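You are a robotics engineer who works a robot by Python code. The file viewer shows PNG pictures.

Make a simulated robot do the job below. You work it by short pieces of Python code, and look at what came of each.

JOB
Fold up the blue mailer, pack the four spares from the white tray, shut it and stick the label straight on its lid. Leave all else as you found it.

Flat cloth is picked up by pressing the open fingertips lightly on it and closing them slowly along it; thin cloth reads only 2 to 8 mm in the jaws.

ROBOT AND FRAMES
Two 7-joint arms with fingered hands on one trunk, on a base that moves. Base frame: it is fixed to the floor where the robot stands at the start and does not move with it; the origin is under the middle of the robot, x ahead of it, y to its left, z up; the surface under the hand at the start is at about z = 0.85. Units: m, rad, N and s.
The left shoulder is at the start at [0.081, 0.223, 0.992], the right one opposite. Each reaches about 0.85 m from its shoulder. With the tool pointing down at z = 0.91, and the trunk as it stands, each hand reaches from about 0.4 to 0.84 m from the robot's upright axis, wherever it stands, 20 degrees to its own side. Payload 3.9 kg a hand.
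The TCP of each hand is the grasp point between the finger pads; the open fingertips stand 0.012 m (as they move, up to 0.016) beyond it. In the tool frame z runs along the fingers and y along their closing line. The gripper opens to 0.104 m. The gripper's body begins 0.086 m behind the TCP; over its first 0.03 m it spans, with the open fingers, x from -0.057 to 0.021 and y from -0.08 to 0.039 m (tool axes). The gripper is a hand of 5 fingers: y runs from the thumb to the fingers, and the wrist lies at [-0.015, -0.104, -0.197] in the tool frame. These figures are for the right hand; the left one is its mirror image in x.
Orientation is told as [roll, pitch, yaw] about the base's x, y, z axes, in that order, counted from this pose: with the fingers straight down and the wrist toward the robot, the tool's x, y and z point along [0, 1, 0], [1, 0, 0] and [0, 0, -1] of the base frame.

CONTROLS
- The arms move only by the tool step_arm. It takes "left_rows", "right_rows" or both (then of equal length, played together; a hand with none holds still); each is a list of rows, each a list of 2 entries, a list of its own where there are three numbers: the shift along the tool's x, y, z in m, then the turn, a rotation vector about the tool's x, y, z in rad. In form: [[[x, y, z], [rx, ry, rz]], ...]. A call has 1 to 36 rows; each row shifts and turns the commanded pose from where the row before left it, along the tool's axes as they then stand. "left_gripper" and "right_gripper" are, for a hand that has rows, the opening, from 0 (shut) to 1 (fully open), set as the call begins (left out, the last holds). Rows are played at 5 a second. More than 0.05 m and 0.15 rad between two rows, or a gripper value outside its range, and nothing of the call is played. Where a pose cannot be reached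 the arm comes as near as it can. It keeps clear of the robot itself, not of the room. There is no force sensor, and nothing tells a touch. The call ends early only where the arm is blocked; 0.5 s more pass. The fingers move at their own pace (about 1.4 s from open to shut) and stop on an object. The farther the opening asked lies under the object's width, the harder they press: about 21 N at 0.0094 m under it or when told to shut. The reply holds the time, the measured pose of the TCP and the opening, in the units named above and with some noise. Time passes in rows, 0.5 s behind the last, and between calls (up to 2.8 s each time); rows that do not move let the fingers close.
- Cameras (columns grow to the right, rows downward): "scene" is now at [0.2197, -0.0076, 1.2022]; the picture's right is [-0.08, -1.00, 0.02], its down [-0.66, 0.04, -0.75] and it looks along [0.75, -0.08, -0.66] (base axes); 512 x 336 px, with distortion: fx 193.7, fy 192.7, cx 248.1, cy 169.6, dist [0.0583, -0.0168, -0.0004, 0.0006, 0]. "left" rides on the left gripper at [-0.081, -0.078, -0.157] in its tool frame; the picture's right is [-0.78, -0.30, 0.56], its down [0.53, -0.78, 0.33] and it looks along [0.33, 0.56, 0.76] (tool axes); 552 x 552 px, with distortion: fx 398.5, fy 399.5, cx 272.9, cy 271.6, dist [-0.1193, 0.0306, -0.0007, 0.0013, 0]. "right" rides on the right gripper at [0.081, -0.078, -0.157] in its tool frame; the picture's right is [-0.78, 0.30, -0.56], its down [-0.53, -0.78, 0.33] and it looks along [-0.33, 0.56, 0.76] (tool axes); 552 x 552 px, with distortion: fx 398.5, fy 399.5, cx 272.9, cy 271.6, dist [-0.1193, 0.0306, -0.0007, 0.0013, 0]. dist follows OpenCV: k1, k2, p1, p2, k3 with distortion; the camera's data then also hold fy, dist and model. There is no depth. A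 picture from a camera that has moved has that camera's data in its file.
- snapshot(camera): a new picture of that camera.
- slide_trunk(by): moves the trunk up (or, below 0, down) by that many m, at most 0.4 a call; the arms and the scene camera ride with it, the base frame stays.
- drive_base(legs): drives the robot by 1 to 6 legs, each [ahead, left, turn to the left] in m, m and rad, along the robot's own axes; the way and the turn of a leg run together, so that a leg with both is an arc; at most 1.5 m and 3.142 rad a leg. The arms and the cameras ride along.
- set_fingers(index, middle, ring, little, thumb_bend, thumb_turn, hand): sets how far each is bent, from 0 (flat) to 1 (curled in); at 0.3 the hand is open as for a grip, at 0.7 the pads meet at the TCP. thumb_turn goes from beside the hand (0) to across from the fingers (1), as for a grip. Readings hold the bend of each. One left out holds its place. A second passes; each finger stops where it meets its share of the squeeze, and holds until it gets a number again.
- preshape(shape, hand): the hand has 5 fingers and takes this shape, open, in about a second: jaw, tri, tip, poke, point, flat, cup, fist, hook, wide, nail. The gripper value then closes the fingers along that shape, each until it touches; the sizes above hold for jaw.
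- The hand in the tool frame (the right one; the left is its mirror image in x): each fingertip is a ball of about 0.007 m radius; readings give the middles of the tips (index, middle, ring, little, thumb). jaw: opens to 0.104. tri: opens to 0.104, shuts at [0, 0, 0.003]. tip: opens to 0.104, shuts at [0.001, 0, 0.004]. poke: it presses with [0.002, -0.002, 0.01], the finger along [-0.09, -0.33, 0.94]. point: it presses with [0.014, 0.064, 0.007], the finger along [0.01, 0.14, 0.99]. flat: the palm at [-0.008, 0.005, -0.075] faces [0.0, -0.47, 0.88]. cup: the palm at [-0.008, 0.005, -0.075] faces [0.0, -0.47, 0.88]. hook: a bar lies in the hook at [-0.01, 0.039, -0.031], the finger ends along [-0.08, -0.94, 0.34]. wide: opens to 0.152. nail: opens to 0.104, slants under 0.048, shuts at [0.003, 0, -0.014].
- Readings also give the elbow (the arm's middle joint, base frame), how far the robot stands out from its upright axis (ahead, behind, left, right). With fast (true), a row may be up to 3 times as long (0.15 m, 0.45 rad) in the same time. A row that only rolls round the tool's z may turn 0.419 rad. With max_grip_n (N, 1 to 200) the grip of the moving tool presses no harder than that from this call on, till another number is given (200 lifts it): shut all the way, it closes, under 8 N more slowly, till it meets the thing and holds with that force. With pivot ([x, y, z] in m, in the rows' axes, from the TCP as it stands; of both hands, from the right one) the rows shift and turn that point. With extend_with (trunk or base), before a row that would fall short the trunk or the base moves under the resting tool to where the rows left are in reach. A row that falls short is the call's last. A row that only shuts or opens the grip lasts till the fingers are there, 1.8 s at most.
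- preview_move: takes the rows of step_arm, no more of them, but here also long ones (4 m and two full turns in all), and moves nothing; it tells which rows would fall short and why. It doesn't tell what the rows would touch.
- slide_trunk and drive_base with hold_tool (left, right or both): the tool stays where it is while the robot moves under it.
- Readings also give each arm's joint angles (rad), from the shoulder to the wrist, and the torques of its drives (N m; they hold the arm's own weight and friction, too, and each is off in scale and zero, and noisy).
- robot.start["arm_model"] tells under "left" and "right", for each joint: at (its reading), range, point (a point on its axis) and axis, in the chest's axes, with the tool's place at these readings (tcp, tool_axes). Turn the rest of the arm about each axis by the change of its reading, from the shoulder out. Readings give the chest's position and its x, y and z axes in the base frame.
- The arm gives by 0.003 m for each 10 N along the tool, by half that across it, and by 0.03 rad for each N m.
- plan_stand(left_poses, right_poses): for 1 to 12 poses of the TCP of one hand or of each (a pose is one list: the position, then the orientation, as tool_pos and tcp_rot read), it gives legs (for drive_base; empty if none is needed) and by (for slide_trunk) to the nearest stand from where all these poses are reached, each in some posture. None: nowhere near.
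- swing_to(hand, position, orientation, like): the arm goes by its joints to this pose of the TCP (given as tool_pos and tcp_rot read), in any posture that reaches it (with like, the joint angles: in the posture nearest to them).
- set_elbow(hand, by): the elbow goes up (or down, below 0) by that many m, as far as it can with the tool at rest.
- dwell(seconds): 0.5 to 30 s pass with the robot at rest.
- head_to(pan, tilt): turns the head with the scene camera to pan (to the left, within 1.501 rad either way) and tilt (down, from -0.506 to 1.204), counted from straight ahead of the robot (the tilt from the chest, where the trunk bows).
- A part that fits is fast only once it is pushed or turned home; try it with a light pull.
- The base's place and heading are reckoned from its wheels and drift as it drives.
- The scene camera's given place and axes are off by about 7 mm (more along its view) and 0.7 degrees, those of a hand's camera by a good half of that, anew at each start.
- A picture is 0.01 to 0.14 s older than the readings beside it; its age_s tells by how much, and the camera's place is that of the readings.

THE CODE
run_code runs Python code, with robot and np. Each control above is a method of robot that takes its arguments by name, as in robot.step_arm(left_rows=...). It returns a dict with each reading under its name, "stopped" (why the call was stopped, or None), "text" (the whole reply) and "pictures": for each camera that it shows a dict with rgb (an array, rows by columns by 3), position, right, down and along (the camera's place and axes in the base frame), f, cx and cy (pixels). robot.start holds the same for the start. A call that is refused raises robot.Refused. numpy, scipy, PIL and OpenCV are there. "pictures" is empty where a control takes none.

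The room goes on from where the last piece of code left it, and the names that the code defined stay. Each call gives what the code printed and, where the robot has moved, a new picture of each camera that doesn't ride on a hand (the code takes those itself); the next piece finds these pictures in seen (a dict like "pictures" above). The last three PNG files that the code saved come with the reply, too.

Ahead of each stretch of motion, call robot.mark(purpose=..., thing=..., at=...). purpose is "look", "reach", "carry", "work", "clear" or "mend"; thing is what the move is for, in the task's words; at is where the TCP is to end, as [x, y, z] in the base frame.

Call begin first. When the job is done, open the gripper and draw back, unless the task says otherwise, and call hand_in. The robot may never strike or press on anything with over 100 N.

Request:
begin()

```text
The code runs in /workdir/runs/start0.
time: 0.0
left_tool_pos: [0.5107, 0.3041, 1.0157]
left_tcp_rot: [0.0, 0.003, 0.001]
left_width: 0.1038
left_shape: jaw
left_bend: [0.3, 0.3, 0.3, 0.3, 0.3, 0.97]
left_fingertips: [[-0.0059, 0.0582, 0.0032], [0.0115, 0.0593, 0.0039], [0.0285, 0.0603, -0.0002], [0.043, 0.0569, -0.0188], [0.0004, -0.0591, 0.0023]]
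left_joint angles: [1.676, 0.897, -0.552, 1.887, 1.199, -2.012, 0.66]
left_joint torques: [9.49, 2.71, 5.92, -0.04, -0.57, 0.39, 0.06]
left_elbow: [0.2919, 0.4759, 0.9776]
right_tool_pos: [0.5968, -0.0977, 1.0274]
right_tcp_rot: [-0.002, 0.002, -0.001]
right_width: 0.1035
right_shape: jaw
right_bend: [0.3, 0.3, 0.3, 0.3, 0.3, 0.97]
right_fingertips: [[0.0065, 0.0583, 0.0031], [-0.0112, 0.0601, 0.004], [-0.0284, 0.0589, -0.0001], [-0.0434, 0.0569, -0.0185], [0.0, -0.0597, 0.0021]]
right_joint angles: [2.105, 0.463, -1.218, 1.529, -1.908, 1.731, -2.161]
right_joint torques: [14.76, -0.38, 6.63, -2.13, -0.95, -0.44, -0.4]
right_elbow: [0.3675, -0.3518, 1.0834]
trunk travel left (down, up): [-0.125, 0.266]
robot x, y, heading: [-0.0017, 0.0016, -0.003]
stands out: [0.672, 0.439, 0.554, 0.427]
chest position: [0.0458, 0.0019, 1.0016]
chest axes: [[0.9678, -0.0002, -0.2516], [0.0, 1.0, -0.0009], [0.2516, 0.0009, 0.9678]]
head pan, tilt: [-0.087, 0.468]
at 0 s; pictures: scene
```

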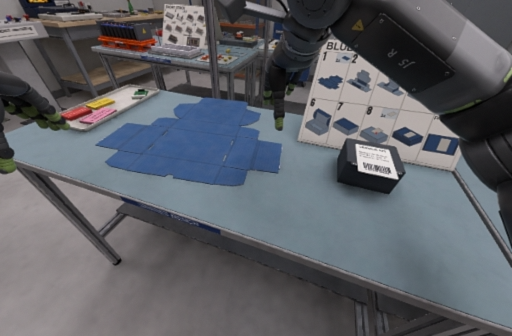

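```python
import numpy as np, cv2, os, json
from PIL import Image
print(robot.start.keys())
print(robot.start['arm_model'])
P=robot.start['pictures']
for k,v in P.items():
    print(k,{a:(b if a!='rgb' else b.shape) for a,b in v.items()})
def save(p,name,s=2,crop=None):
    im=p['rgb'] if isinstance(p,dict) else p
    if crop is not None:
        x0,y0,x1,y1=crop; im=im[y0:y1,x0:x1]
    im=cv2.resize(im,None,fx=s,fy=s,interpolation=cv2.INTER_CUBIC)
    Image.fromarray(im).save(name)
def snap(c):
    r=robot.snapshot(camera=c)
    return r['pictures'][c]
s0=snap('scene'); l0=snap('left'); r0=snap('right')
save(s0,'s.png',3); save(l0,'l.png',2); save(r0,'r.png',2)
print({a:(b if a!='rgb' else b.shape) for a,b in l0.items()})
```

```text
dict_keys(['stopped', 'text', 'time', 'left_tool_pos', 'left_tcp_rot', 'left_width', 'left_shape', 'left_bend', 'left_fingertips', 'left_joint angles', 'left_joint torques', 'left_elbow', 'right_tool_pos', 'right_tcp_rot', 'right_width', 'right_shape', 'right_bend', 'right_fingertips', 'right_joint angles', 'right_joint torques', 'right_elbow', 'trunk travel left (down, up)', 'robot x, y, heading', 'stands out', 'chest position', 'chest axes', 'head pan, tilt', 'pictures', 'arm_model'])
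{'left': {'at': [1.67552, 0.89762, -0.55135, 1.8867, 1.19922, -2.01306, 0.65886], 'range': [[-1.15192, 2.96706], [-0.40143, 2.56563], [-2.56563, 2.56563], [0.03491, 2.51327], [-2.86234, 2.86234], [-2.00713, 2.00713], [-3.00197, 3.00197]], 'point': [[0.037, 0.1526, 0.0002], [0.037, 0.2221, 0.0003], [0.0979, 0.299, 0.007], [0.2463, 0.4717, 0.0403], [0.2705, 0.431, 0.127], [0.2926, 0.317, 0.2967], [0.3357, 0.3171, 0.2626]], 'axis': [[0.0002, -1.0, -0.0009], [-0.1074, -0.0009, 0.9942], [-0.6197, -0.7819, -0.0677], [0.7185, -0.5306, -0.4498], [-0.1076, 0.5541, -0.8255], [-0.3794, -0.7903, -0.4811], [-0.7845, -0.0009, 0.6201]], 'slides': [False, False, False, False, False, False, False], 'tcp': [0.4436, 0.3022, 0.1324], 'tool_axes': [[-0.0004, 1.0, 0.0009], [0.9674, 0.0001, 0.2533], [0.2533, 0.001, -0.9674]]}, 'right': {'at': [2.10557, 0.46199, -1.21859, 1.52891, -1.90695, 1.73154, -2.15984], 'range': [[-1.15192, 2.96706], [-0.40143, 2.56563], [-2.56563, 2.56563], [0.03491, 2.51327], [-2.86234, 2.86234], [-2.00713, 2.00713], [-3.00197, 3.00197]], 'point': [[0.0371, -0.1544, 0.0], [0.0371, -0.224, -0.0001], [0.1126, -0.2678, 0.0449], [0.2926, -0.3532, 0.1602], [0.3286, -0.2835, 0.2202], [0.3727, -0.1148, 0.3292], [0.4159, -0.1147, 0.2951]], 'axis': [[0.0002, -1.0, -0.0009], [0.5121, 0.0009, -0.8589], [0.769, -0.4459, 0.4581], [-0.6127, -0.3095, 0.7272], [0.2146, 0.8204, 0.53], [-0.516, 0.5559, -0.6516], [0.7842, 0.0007, -0.6205]], 'slides': [False, False, False, False, False, False, False], 'tcp': [0.5237, -0.0996, 0.1648], 'tool_axes': [[-0.0003, 1.0, 0.0007], [0.9675, 0.0001, 0.2529], [0.2529, 0.0008, -0.9675]]}}
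scene {'position': array([ 0.2197, -0.0076,  1.2022]), 'right': array([-0.0849, -0.9961,  0.023 ]), 'down': array([-0.6589,  0.0388, -0.7512]), 'along': array([ 0.7474, -0.0789, -0.6597]), 'f': 193.7, 'cx': 248.1, 'cy': 169.6, 'fy': 192.7, 'dist': array([ 0.0583, -0.0168, -0.0004,  0.0006,  0.    ]), 'model': 'radial', 'age_s': 0.02, 'rgb': (336, 512, 3)}
right {'position': array([ 0.5185, -0.0174,  1.1842]), 'right': array([ 0.2961, -0.7752,  0.558 ]), 'down': array([-0.7775, -0.535 , -0.3307]), 'along': array([ 0.5549, -0.3359, -0.761 ]), 'f': 398.5, 'cx': 272.9, 'cy': 271.6, 'fy': 399.5, 'dist': array([-0.1193,  0.0306, -0.0007,  0.0013,  0.    ]), 'model': 'radial', 'age_s': 0.034, 'rgb': (552, 552, 3)}
left {'position': array([0.4316, 0.2228, 1.1739]), 'right': array([-0.2953, -0.7776, -0.5551]), 'down': array([-0.7781,  0.5329, -0.3326]), 'along': array([ 0.5544,  0.3336, -0.7624]), 'f': 398.5, 'cx': 272.9, 'cy': 271.6, 'fy': 399.5, 'dist': array([-0.1193,  0.0306, -0.0007,  0.0013,  0.    ]), 'model': 'radial', 'age_s': 0.039, 'rgb': (552, 552, 3)}
{'position': array([0.4316, 0.2228, 1.1739]), 'right': array([-0.2953, -0.7776, -0.5551]), 'down': array([-0.7781,  0.5329, -0.3326]), 'along': array([ 0.5544,  0.3336, -0.7624]), 'f': 398.5, 'cx': 272.9, 'cy': 271.6, 'fy': 399.5, 'dist': array([-0.1193,  0.0306, -0.0007,  0.0013,  0.    ]), 'model': 'radial', 'age_s': 0.039, 'rgb': (552, 552, 3)}
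at 0 s; pictures: s.png, l.png, r.png
```

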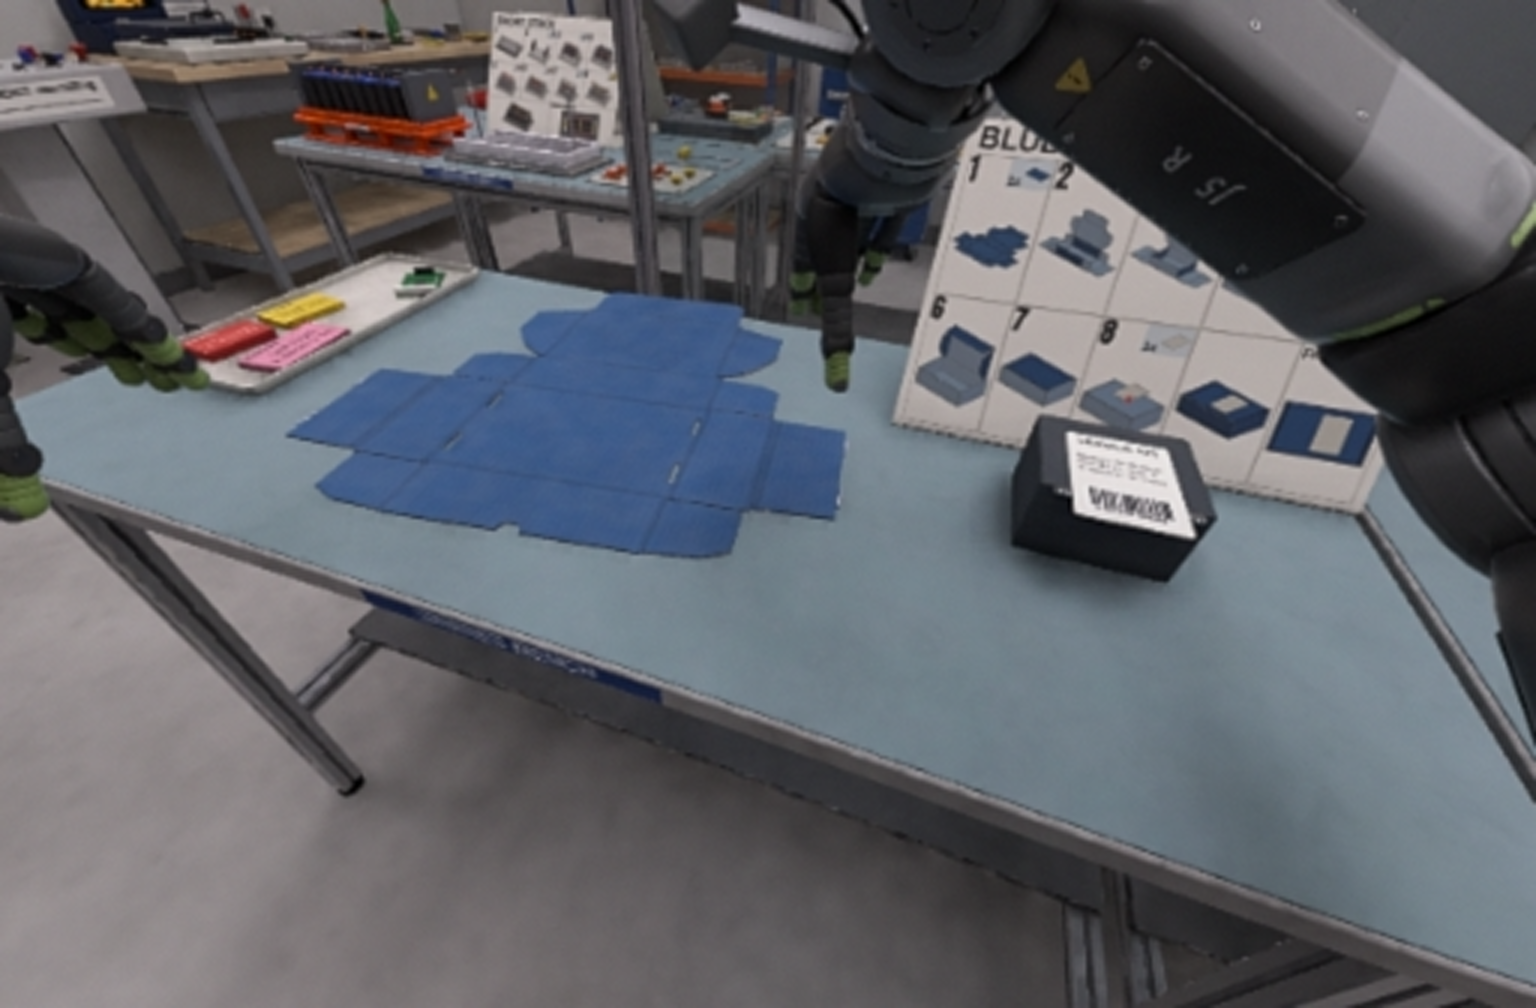

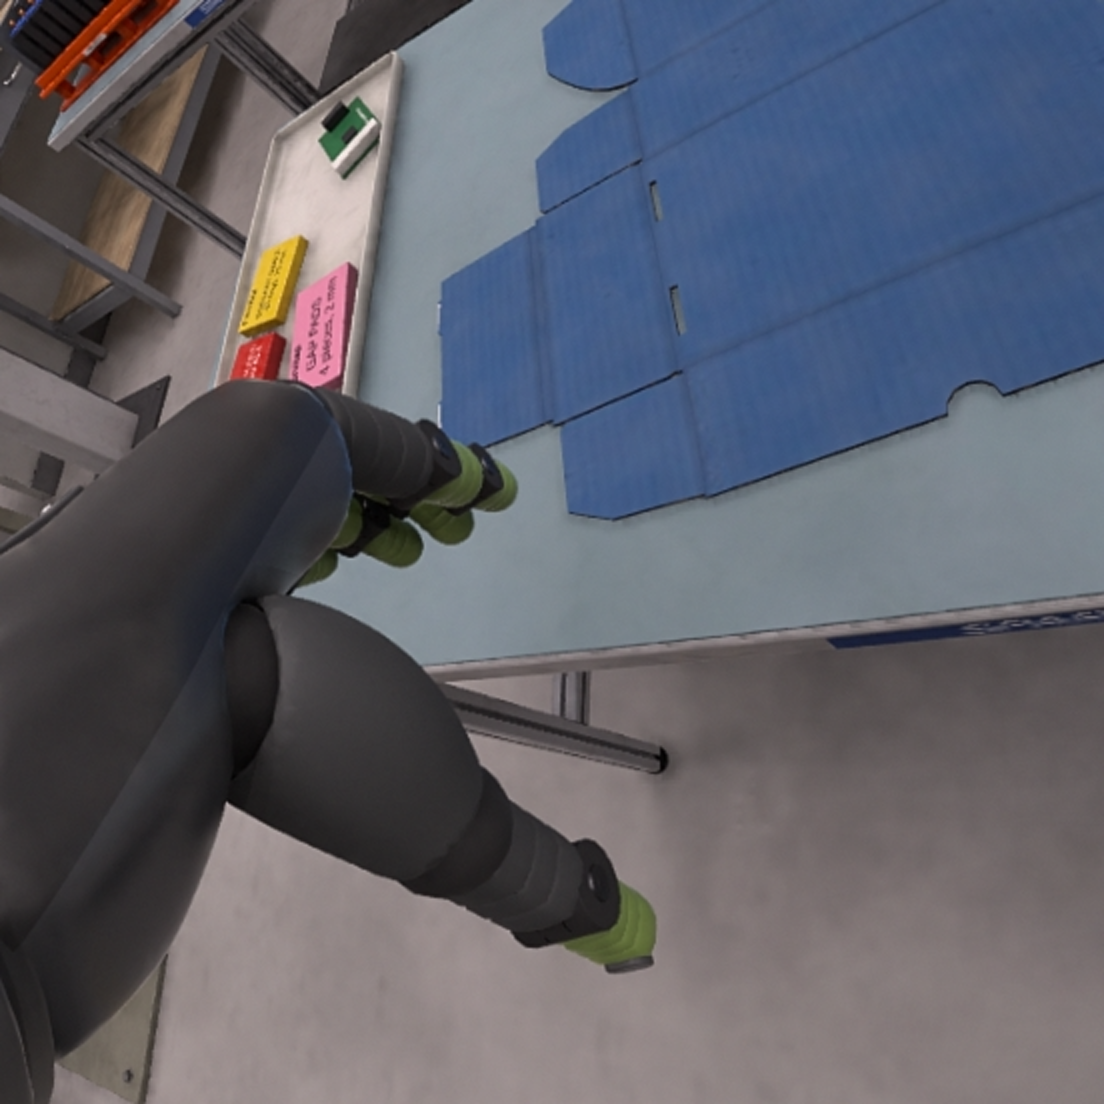

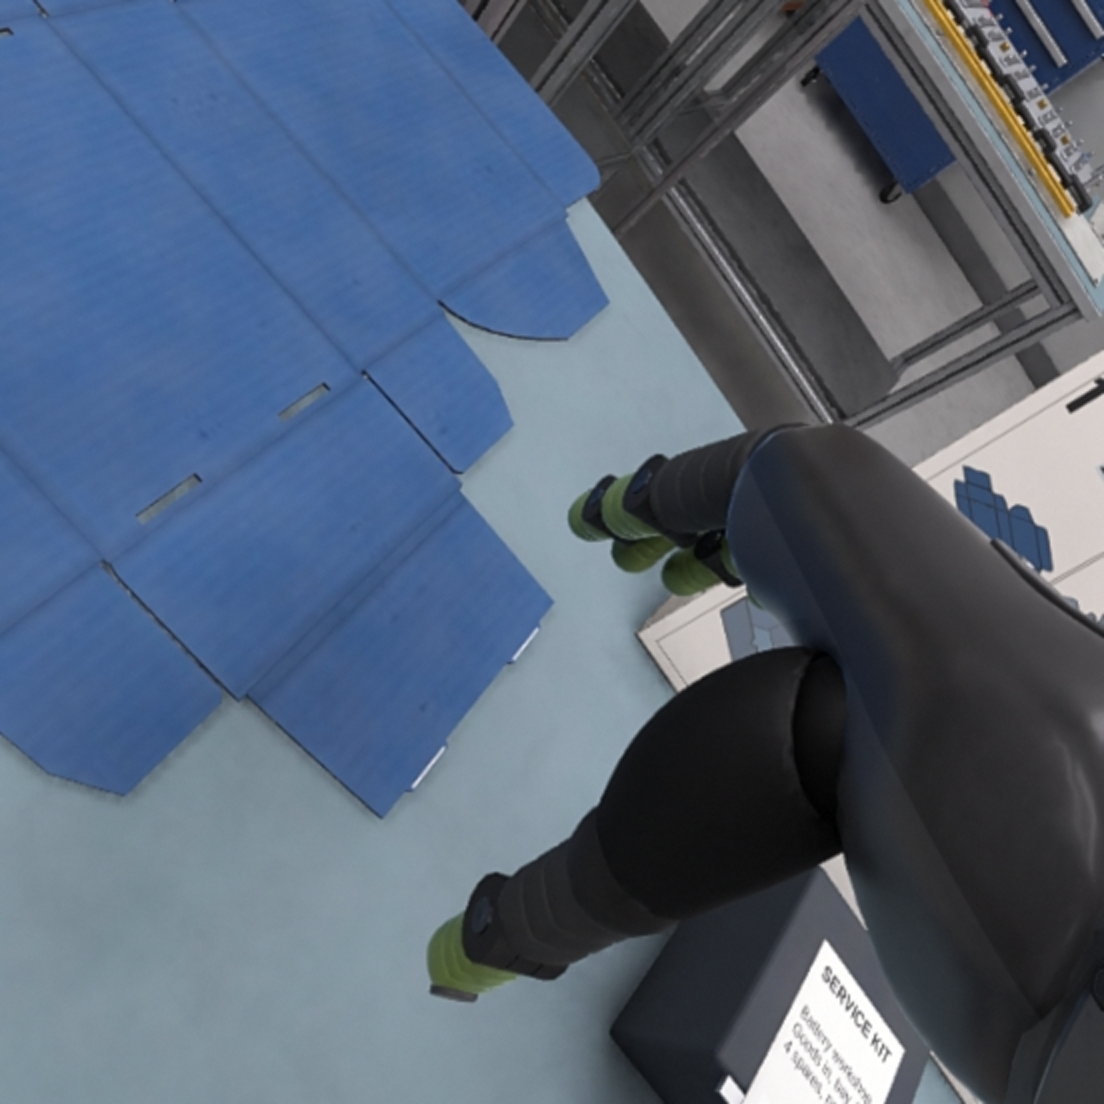

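```python
def cam(p):
    R=np.array([p['right'],p['down'],p['along']],float)
    u,_,vt=np.linalg.svd(R); R=u@vt
    K=np.array([[p['f'],0,p['cx']],[0,p['fy'],p['cy']],[0,0,1]])
    return R,np.array(p['position'],float),K,np.array(p['dist'],float)
def proj(p,X):
    R,c,K,d=cam(p)
    X=np.asarray(X,float); sh=X.shape[:-1]
    Y=(X.reshape(-1,3)-c)@R.T
    x=Y[:,0]/Y[:,2]; y=Y[:,1]/Y[:,2]
    r2=x*x+y*y; k=1+d[0]*r2+d[1]*r2*r2+d[4]*r2**3
    xd=x*k+2*d[2]*x*y+d[3]*(r2+2*x*x); yd=y*k+d[2]*(r2+2*y*y)+2*d[3]*x*y
    uv=np.stack([K[0,0]*xd+K[0,2],K[1,1]*yd+K[1,2]],-1)
    uv[(Y[:,2]<=0.01)|(r2>3.2)]=-1e4
    return uv.reshape(sh+(2,))
def ray(p,uv):
    R,c,K,d=cam(p)
    n=cv2.undistortPointsIter(np.array(uv,float).reshape(-1,1,2),K,d,None,None,(3,100,1e-10)).reshape(-1,2)
    v=np.c_[n,np.ones(len(n))]@R
    return c,v/np.linalg.norm(v,axis=1,keepdims=True)
def onz(p,uv,z=0.85):
    c,v=ray(p,uv)
    o=c+v*((z-c[2])/v[:,2])[:,None]
    return o[0] if np.ndim(uv)==1 else o
def tri(obs):
    A=np.zeros((3,3));b=np.zeros(3); L=[]
    for p,uv in obs:
        c,v=ray(p,uv); v=v[0]; M=np.eye(3)-np.outer(v,v); A+=M;b+=M@c; L.append((c,M))
    X=np.linalg.solve(A,b)
    return X,[round(float(np.linalg.norm(M@(X-c))),4) for c,M in L]
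def ortho(p,x0,x1,y0,y1,z=0.85,res=0.001,grid=0.05):
    xs=np.arange(x1,x0,-res); ys=np.arange(y1,y0,-res)
    X,Y=np.meshgrid(xs,ys,indexing='ij')
    uv=proj(p,np.stack([X,Y,np.full_like(X,z)],-1)).astype(np.float32)
    im=cv2.remap(p['rgb'],uv[...,0],uv[...,1],cv2.INTER_CUBIC)
    if grid:
        for x in np.arange(np.ceil(x0/grid)*grid,x1,grid):
            r=int(round((x1-x)/res)); im[r,::4]=(255,255,0); cv2.putText(im,'%.2f'%x,(0,r),0,0.4,(255,255,0),1)
        for y in np.arange(np.ceil(y0/grid)*grid,y1,grid):
            c=int(round((y1-y)/res)); 
            if c<im.shape[1]: im[::4,c]=(255,255,0); cv2.putText(im,'%.2f'%y,(c,12),0,0.4,(255,255,0),1)
    return im
Image.fromarray(ortho(s0,0.25,1.05,-0.55,0.8)).save('a.png')
Image.fromarray(np.vstack([ortho(l0,0.4,1.05,-0.35,0.8),ortho(r0,0.4,1.05,-0.35,0.8)])).save('b.png')
save(s0,'c.png',7,(290,30,470,200))
```

```text
Traceback (most recent call last):
  File "code2", line 44, in <module>
    Image.fromarray(ortho(s0,0.25,1.05,-0.55,0.8)).save('a.png')
                    ~~~~~^^^^^^^^^^^^^^^^^^^^^^^^
  File "code2", line 39, in ortho
    r=int(round((x1-x)/res)); im[r,::4]=(255,255,0); cv2.putText(im,'%.2f'%x,(0,r),0,0.4,(255,255,0),1)
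                              ~~^^^^^^^
IndexError: index 800 is out of bounds for axis 0 with size 800
at 0 s; pictures: none, as the robot has not moved
```

```python
def ortho(p,x0,x1,y0,y1,z=0.85,res=0.001,grid=0.05):
    xs=np.arange(x1,x0,-res); ys=np.arange(y1,y0,-res)
    X,Y=np.meshgrid(xs,ys,indexing='ij')
    uv=proj(p,np.stack([X,Y,np.full_like(X,z)],-1)).astype(np.float32)
    im=cv2.remap(p['rgb'],uv[...,0],uv[...,1],cv2.INTER_CUBIC)
    if grid:
        for x in np.arange(np.ceil(x0/grid)*grid,x1,grid):
            r=int(round((x1-x)/res))
            if r<im.shape[0]: im[r,::5]=(255,255,0); cv2.putText(im,'%.2f'%x,(0,r),0,0.4,(255,255,0),1)
        for y in np.arange(np.ceil(y0/grid)*grid,y1,grid):
            c=int(round((y1-y)/res)); 
            if c<im.shape[1]: im[::5,c]=(255,255,0); cv2.putText(im,'%.2f'%y,(c,12),0,0.4,(255,255,0),1)
    return im
Image.fromarray(ortho(s0,0.25,1.05,-0.55,0.8)).save('a.png')
Image.fromarray(np.vstack([ortho(l0,0.4,1.05,-0.35,0.8),ortho(r0,0.4,1.05,-0.35,0.8)])).save('b.png')
save(s0,'c.png',7,(290,30,470,200))
```

```text
at 0 s; pictures: a.png, b.png, c.png
```

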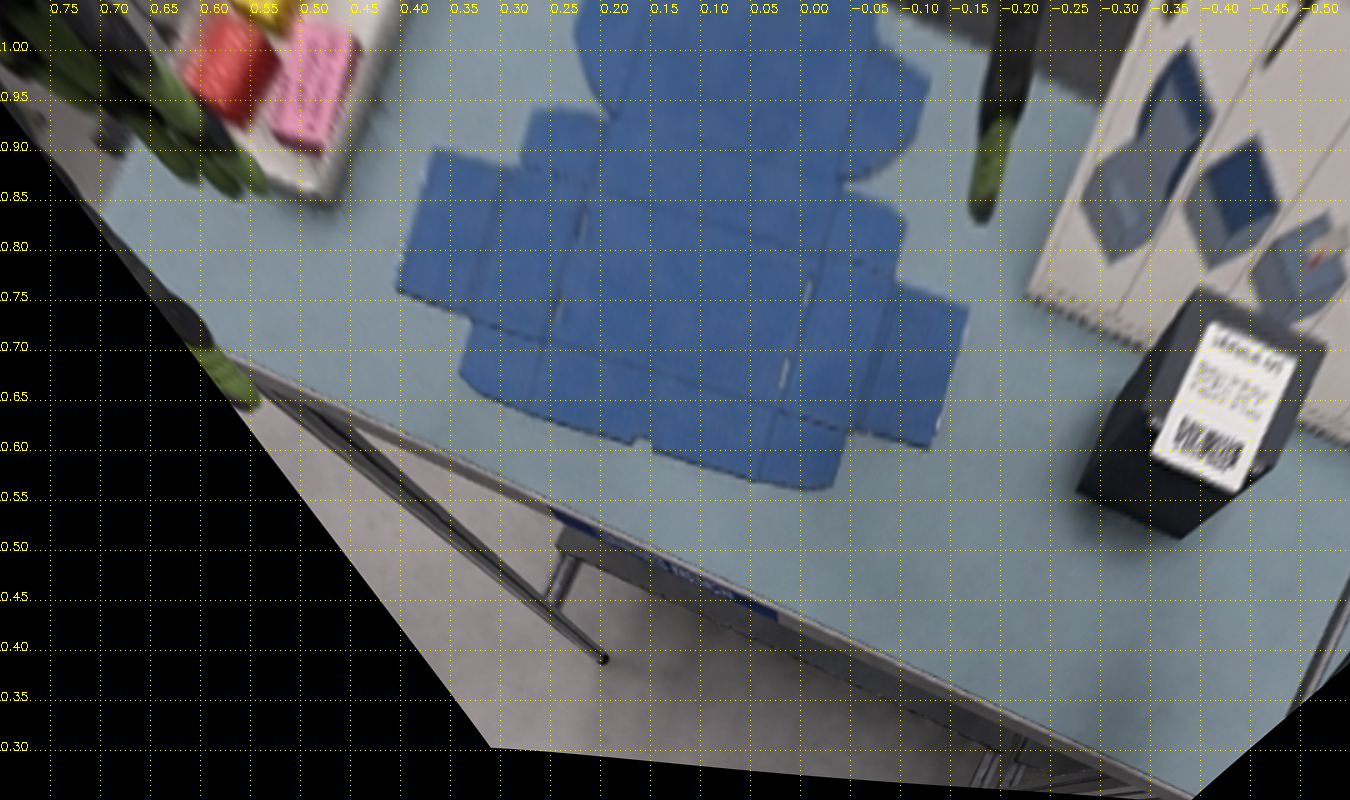

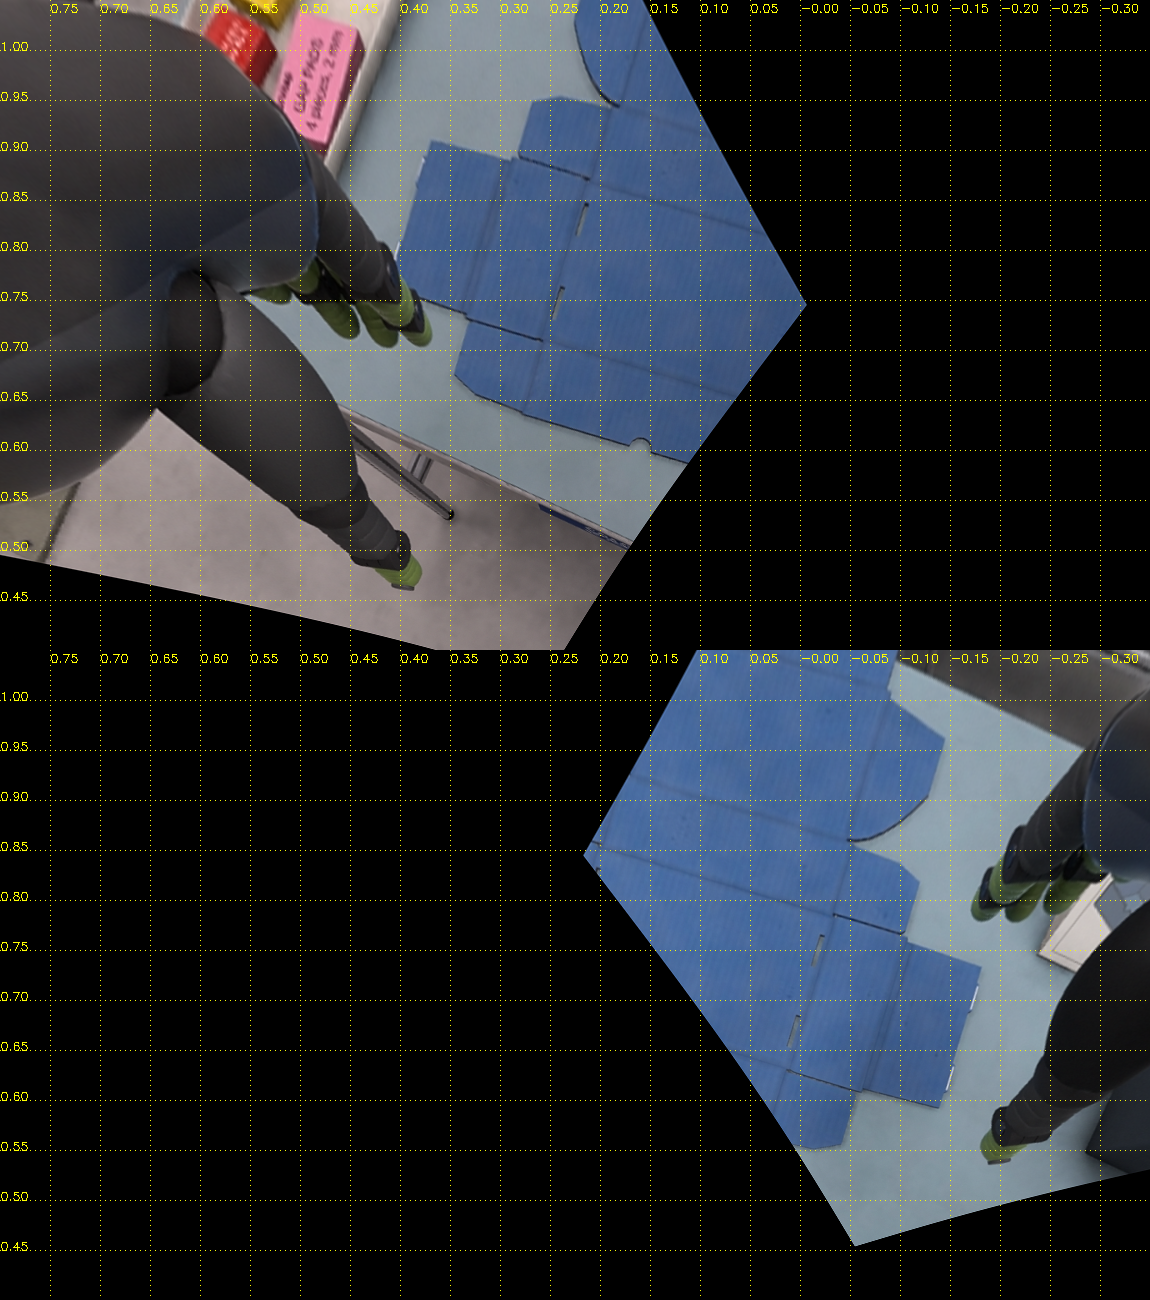

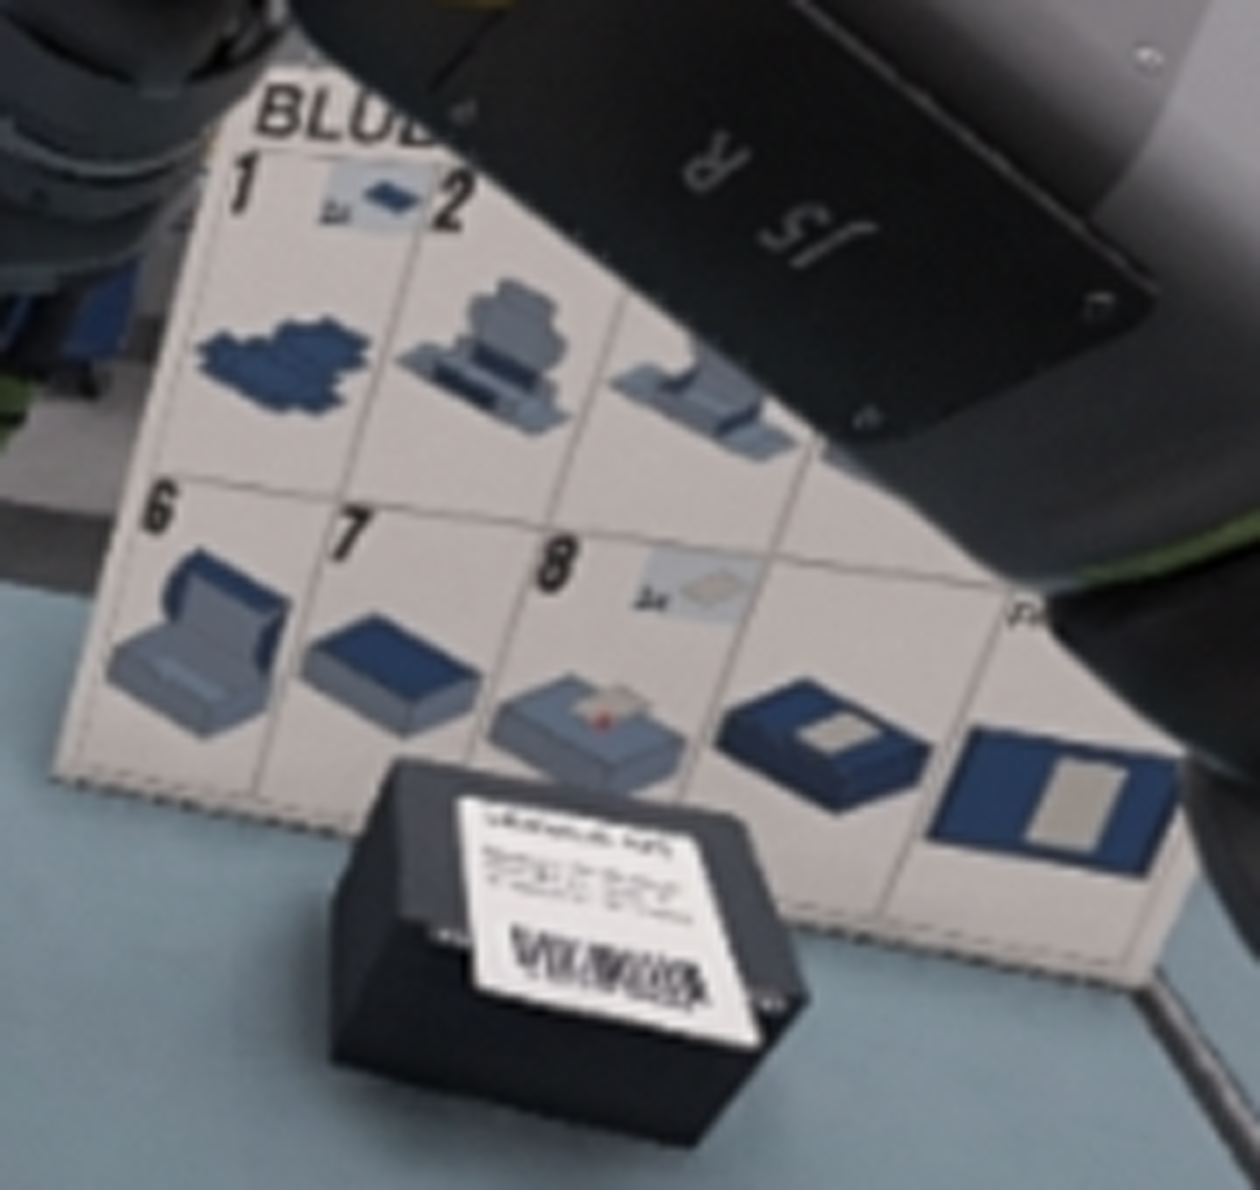

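```python
def avg(c,n=6):
    ps=[snap(c) for _ in range(n)]
    p=dict(ps[0]); p['rgb']=np.clip(np.mean([q['rgb'].astype(float) for q in ps],0),0,255).astype(np.uint8)
    for k in ['position','right','down','along']: p[k]=np.mean([q[k] for q in ps],0)
    return p
s0=avg('scene'); l0=avg('left'); r0=avg('right')
def savez(p,name,s,crop,step=20):
    x0,y0,x1,y1=crop
    im=cv2.resize(p['rgb'][y0:y1,x0:x1],None,fx=s,fy=s,interpolation=cv2.INTER_CUBIC)
    if step:
      for x in range(int(np.ceil(x0/step))*step,x1,step):
        c=int((x-x0+0.5)*s); cv2.line(im,(c,0),(c,8),(255,255,0),1); cv2.putText(im,str(x),(c-10,20),0,0.4,(255,255,0),1)
      for y in range(int(np.ceil(y0/step))*step,y1,step):
        c=int((y-y0+0.5)*s); cv2.line(im,(0,c),(8,c),(255,255,0),1); cv2.putText(im,str(y),(10,c+4),0,0.4,(255,255,0),1)
    Image.fromarray(im).save(name); return im
savez(l0,'a.png',4,(200,0,552,280)); savez(r0,'b.png',4,(0,80,320,420)); savez(s0,'c.png',6,(50,75,300,200))
print(robot.snapshot(camera='scene')['text'])
```

```text
taken
at 0 s; pictures: a.png, b.png, c.png
```

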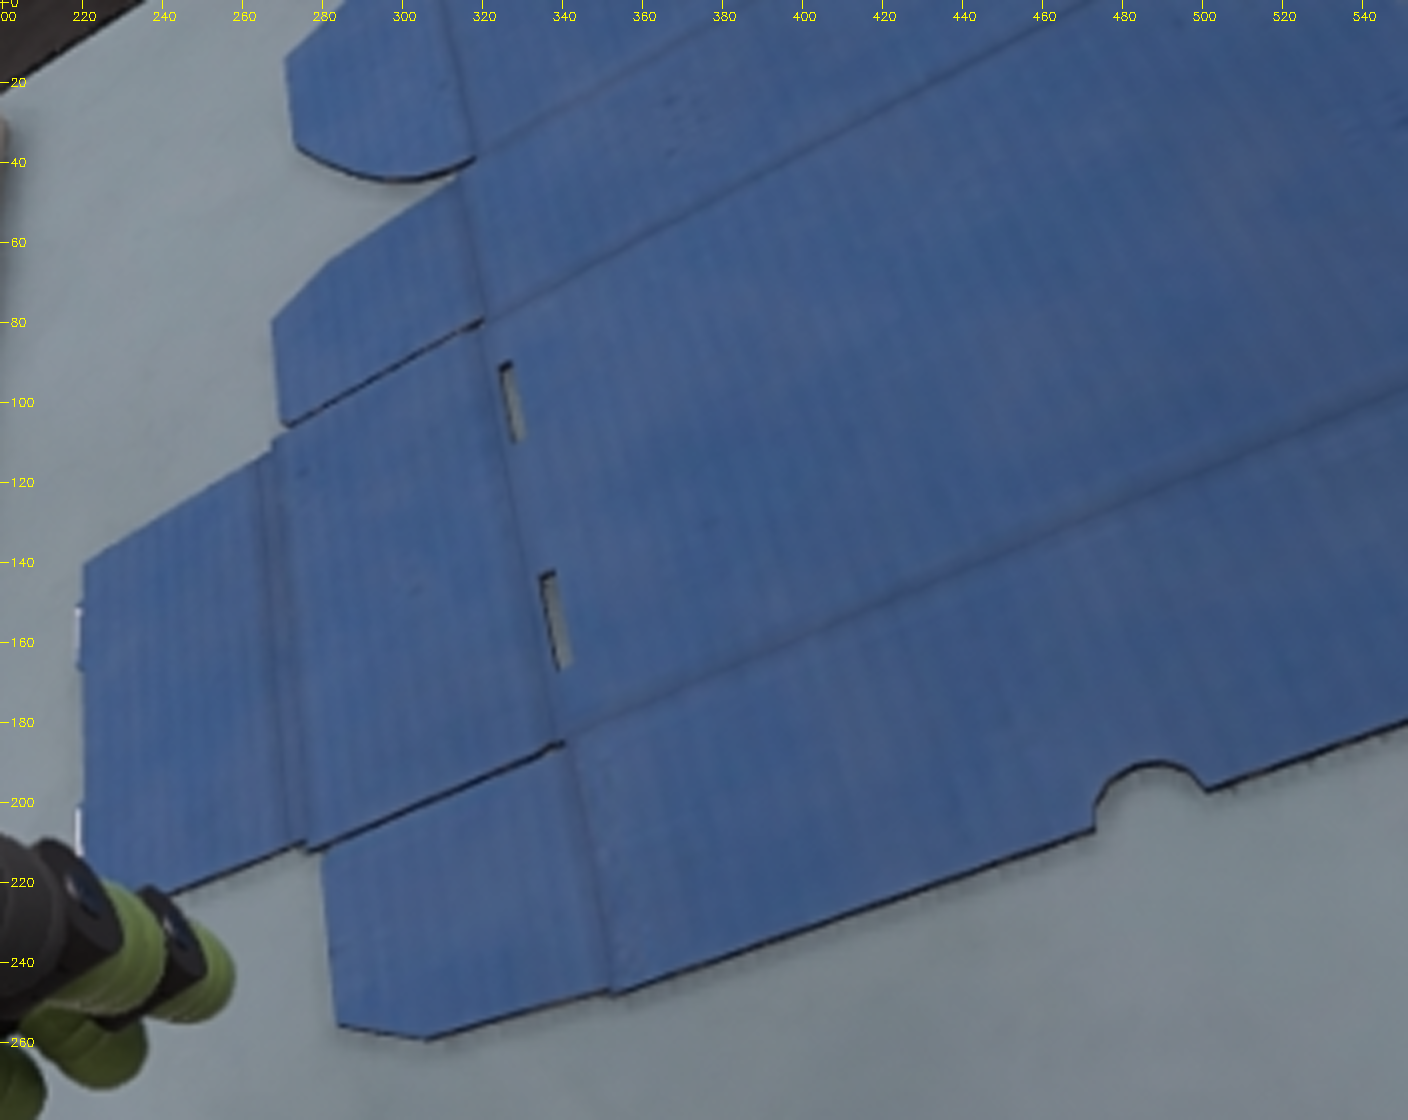

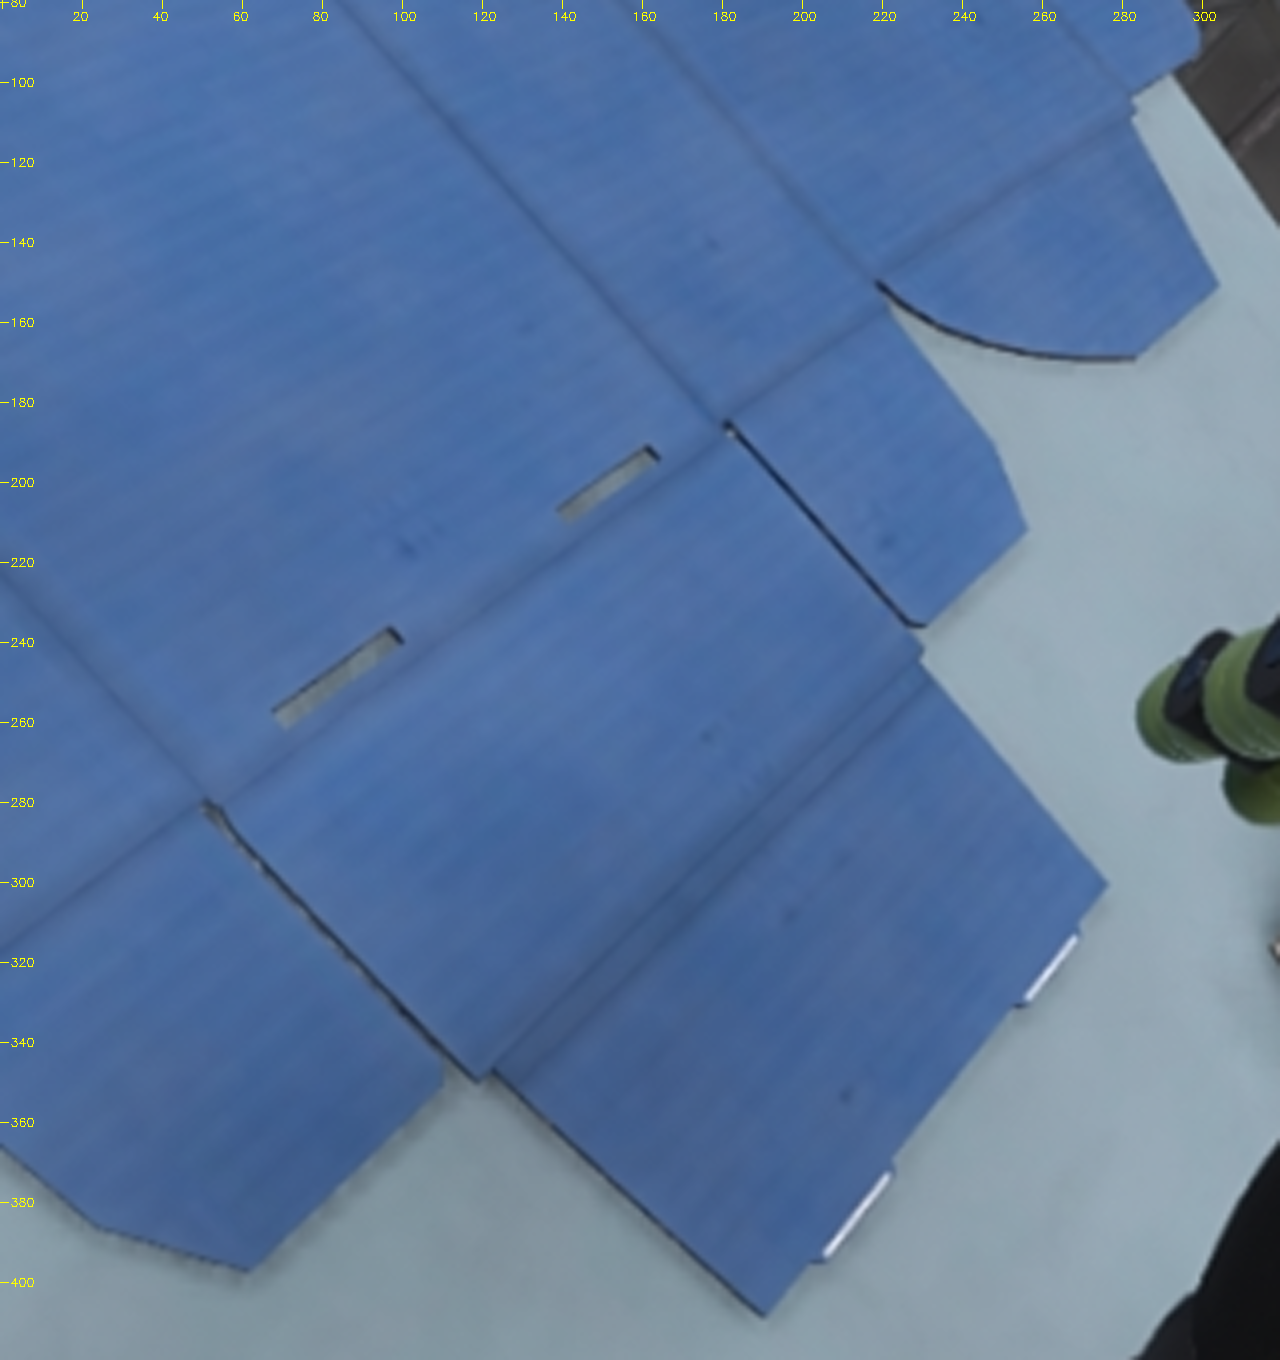

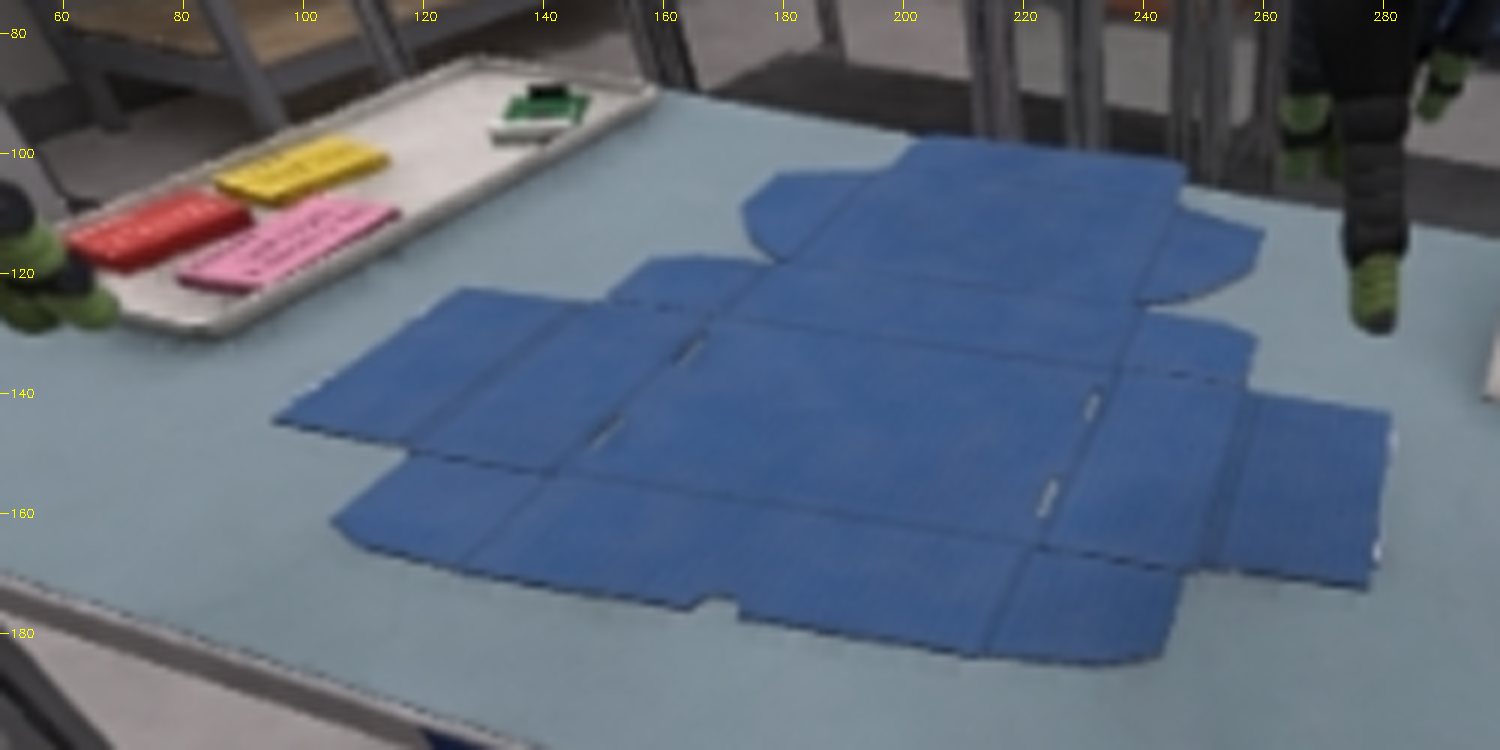

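```python
from scipy.optimize import least_squares
from scipy.spatial.transform import Rotation as Rot
obsL={'bFL':(340.25,185),'bBL':(320.5,79),'oFL':(276.2,212.0),'oBL':(267.2,109.5),'iBL':(220.5,141),'fTL':(352.8,247.5),'eFL1':(284,255.3),'eFL2':(306.5,258.8),'nL':(473,206.3),'nR':(501.8,196.5),'hL':(318.5,38.7),'dL1':(273.2,35.5),'dL2':(270.8,14.2),'eBL1':(267.2,79.5),'eBL0':(269.8,105),'eBL2':(282,64.8)}
obsR={'bFR':(50.5,279.5),'bBR':(180.5,184.5),'oFR':(119,349.3),'oBR':(230.5,242),'iFR':(190.8,408),'iBR':(276.5,300.5),'hR':(218.8,149.8),'tR':(282.3,103.5),'dR2':(304.2,151),'dR1':(283.5,168.5),'eBR1':(256.5,212),'eBR0':(230.8,235.5),'eBR2':(247.8,189.5),'eFR1':(61.3,397),'eFR2':(23.8,386),'eFR0':(110.3,350.3)}
obsS={'bFL':(141.7,153.2),'bFR':(222.2,165.5),'bBL':(168.3,126.7),'bBR':(235.8,135.5),'iFL':(94.8,144.5),'iBL':(126.2,122.5),'iFR':(277.3,172.2),'iBR':(281.3,143.2),'eFL1':(104.7,161.2),'eFL2':(110,165.3),'nL':(164.8,175.5),'nR':(172.5,176.7),'fTL':(126.5,169.1),'fTR':(213.7,183.4),'dR2':(260.3,113.2),'dR1':(258.7,119.8),'dL2':(178.8,103.3),'dL1':(173.2,109),'eFR1':(243,183.2),'eBR1':(258.8,130.5),'hR':(238.8,124.7),'hL':(179.8,117.7),'tR':(246,108)}
for k in sorted(set(obsL)|set(obsR)):
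    p,o=(l0,obsL) if k in obsL else (r0,obsR)
    s=np.round(onz(p,o[k],0.852),4)
    if k in obsS:
        X,e=tri([(p,o[k]),(s0,obsS[k])]); print(k,s,np.round(onz(s0,obsS[k],0.852),4),np.round(X,4),e)
    else: print(k,s)
```

```text
bBL [0.8689 0.2103 0.852 ] [0.8641 0.2138 0.852 ] [0.8601 0.2113 0.8562] [0.0019, 0.0019]
bBR [ 0.7849 -0.0319  0.852 ] [ 0.7956 -0.0226  0.852 ] [ 0.774  -0.0267  0.8653] [0.0046, 0.0046]
bFL [0.7083 0.2576 0.852 ] [0.7074 0.255  0.852 ] [0.7118 0.2578 0.8484] [0.0004, 0.0004]
bFR [0.6301 0.014  0.852 ] [0.6381 0.0213 0.852 ] [0.6274 0.0169 0.8606] [0.0037, 0.0037]
dL1 [1.0276 0.226  0.852 ] [1.0116 0.2253 0.852 ] [1.0226 0.227  0.8508] [0.0036, 0.0036]
dL2 [1.0837 0.2097 0.852 ] [1.0692 0.2129 0.852 ] [1.0663 0.2109 0.8569] [0.0035, 0.0035]
dR1 [ 0.9034 -0.1269  0.852 ] [ 0.9066 -0.1154  0.852 ] [ 0.888  -0.1175  0.8634] [0.0054, 0.0054]
dR2 [ 0.9584 -0.1437  0.852 ] [ 0.9637 -0.1292  0.852 ] [ 0.9301 -0.1296  0.8705] [0.0066, 0.0066]
eBL0 [0.8953 0.282  0.852 ]
eBL1 [0.9463 0.2676 0.852 ]
eBL2 [0.9502 0.2396 0.852 ]
eBR0 [ 0.7682 -0.1037  0.852 ]
eBR1 [ 0.8165 -0.1186  0.852 ] [ 0.8255 -0.1055  0.852 ] [ 0.7991 -0.107   0.8693] [0.0061, 0.0061]
eBR2 [ 0.8364 -0.0978  0.852 ]
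eFL1 [0.675 0.345 0.852] [0.6743 0.3397 0.852 ] [0.6815 0.3469 0.8453] [0.0014, 0.0014]
eFL2 [0.6551 0.324  0.852 ] [0.6556 0.3187 0.852 ] [0.6609 0.3248 0.8461] [0.0019, 0.0019]
eFR0 [ 0.6041 -0.0547  0.852 ]
eFR1 [ 0.5561 -0.0399  0.852 ] [ 0.5649 -0.0321  0.852 ] [ 0.5549 -0.0353  0.8624] [0.0039, 0.0039]
eFR2 [ 0.5514 -0.0131  0.852 ]
fTL [0.6359 0.2774 0.852 ] [0.6373 0.2711 0.852 ] [0.6422 0.2771 0.8456] [0.0024, 0.0024]
hL [0.9412 0.1806 0.852 ] [0.9333 0.186  0.852 ] [0.9257 0.1827 0.8587] [0.0028, 0.0028]
hR [ 0.859  -0.0463  0.852 ] [ 0.871  -0.0366  0.852 ] [ 0.8423 -0.0401  0.8679] [0.0048, 0.0048]
iBL [0.9061 0.3681 0.852 ] [0.8979 0.3648 0.852 ] [0.9108 0.3706 0.847 ] [0.0017, 0.0017]
iBR [ 0.732  -0.1799  0.852 ] [ 0.7407 -0.1687  0.852 ] [ 0.72   -0.1666  0.8682] [0.0049, 0.0049]
iFR [ 0.5926 -0.1375  0.852 ] [ 0.6011 -0.1276  0.852 ] [ 0.5894 -0.1282  0.8644] [0.0046, 0.0046]
nL [0.6041 0.1714 0.852 ] [0.6059 0.1678 0.852 ] [0.6072 0.1698 0.8491] [0.0017, 0.0017]
nR [0.5973 0.1491 0.852 ] [0.6001 0.1475 0.852 ] [0.5987 0.1481 0.8518] [0.0014, 0.0014]
oBL [0.8912 0.288  0.852 ]
oBR [ 0.761  -0.1065  0.852 ]
oFL [0.7315 0.3339 0.852 ]
oFR [ 0.6081 -0.0604  0.852 ]
tR [ 1.0097 -0.0858  0.852 ] [ 1.0159 -0.0745  0.852 ] [ 0.9874 -0.0774  0.8658] [0.0054, 0.0054]
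at 0 s; pictures: none, as the robot has not moved
```

```python
Image.fromarray(np.hstack([ortho(l0,0.8,1.45,0.2,0.75,z=0.862,res=0.0008),ortho(s0,0.8,1.45,0.2,0.75,z=0.862,res=0.0008)])).save('a.png')
savez(l0,'b.png',5,(90,10,220,210))
savez(s0,'c.png',3,(0,0,512,336),step=40)
st=robot.start
R0=np.array([[0,1,0],[1,0,0],[0,0,-1]],float).T
def rpy2R(rpy): return Rot.from_euler('xyz',rpy).as_matrix()@R0
def R2rpy(R): return Rot.from_matrix(R@R0.T).as_euler('xyz')
AM=st['arm_model']
def fk(h,q,chest=None,full=False):
    m=AM[h]; R=np.eye(3); t=np.zeros(3); pts=[];axs=[]
    for i in range(7):
        a=np.array(m['axis'][i]); a/=np.linalg.norm(a); p=np.array(m['point'][i])
        pts.append(R@p+t); axs.append(R@a)
        Ri=Rot.from_rotvec(a*(q[i]-m['at'][i])).as_matrix()
        t=R@(p-Ri@p)+t; R=R@Ri
    P=R@np.array(m['tcp'])+t; T=R@np.array(m['tool_axes']).T
    pts=np.array(pts); axs=np.array(axs)
    if chest is not None:
        c,C=chest; P=C@P+c; T=C@T; pts=pts@C.T+c; axs=axs@C.T
    return (P,T,pts,axs) if full else (P,T)
def chest_of(r): return np.array(r['chest position']),np.array(r['chest axes']).T
for h in ['left','right']:
    P,T,pts,_=fk(h,st[h+'_joint angles'],chest_of(st),True); print(P,R2rpy(T)); print(np.round(pts,3))
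print(robot.plan_stand(left_poses=[[0.70,0.30,0.87,0,0,-0.3],[0.9,0.3,0.87,0,0,-0.3]],right_poses=[[0.58,0.0,0.87,0,0,-0.3],[0.9,-0.1,0.87,0,0,-0.3]]))
```

```text
[0.50864399 0.30363706 1.01799011] [-5.77267986e-04 -2.83662972e-03 -2.13870197e-05]
[[0.082 0.154 0.992]
 [0.082 0.224 0.992]
 [0.142 0.301 0.983]
 [0.294 0.473 0.978]
 [0.34  0.433 1.056]
 [0.404 0.319 1.215]
 [0.437 0.319 1.171]]
[ 0.59441418 -0.0981549   1.02946913] [-8.24186557e-05 -2.21634075e-03  9.36614584e-05]
[[ 0.082 -0.153  0.992]
 [ 0.082 -0.222  0.992]
 [ 0.166 -0.266  1.017]
 [ 0.369 -0.352  1.083]
 [ 0.419 -0.282  1.132]
 [ 0.489 -0.113  1.226]
 [ 0.523 -0.113  1.183]]
{'stopped': None, 'text': 'legs: [[0.225, 0.075, 0.0]]\nby: 0.0', 'legs': [[0.225, 0.075, 0.0]], 'by': 0.0, 'pictures': {}}
at 0 s; pictures: scene, a.png, b.png, c.png
```

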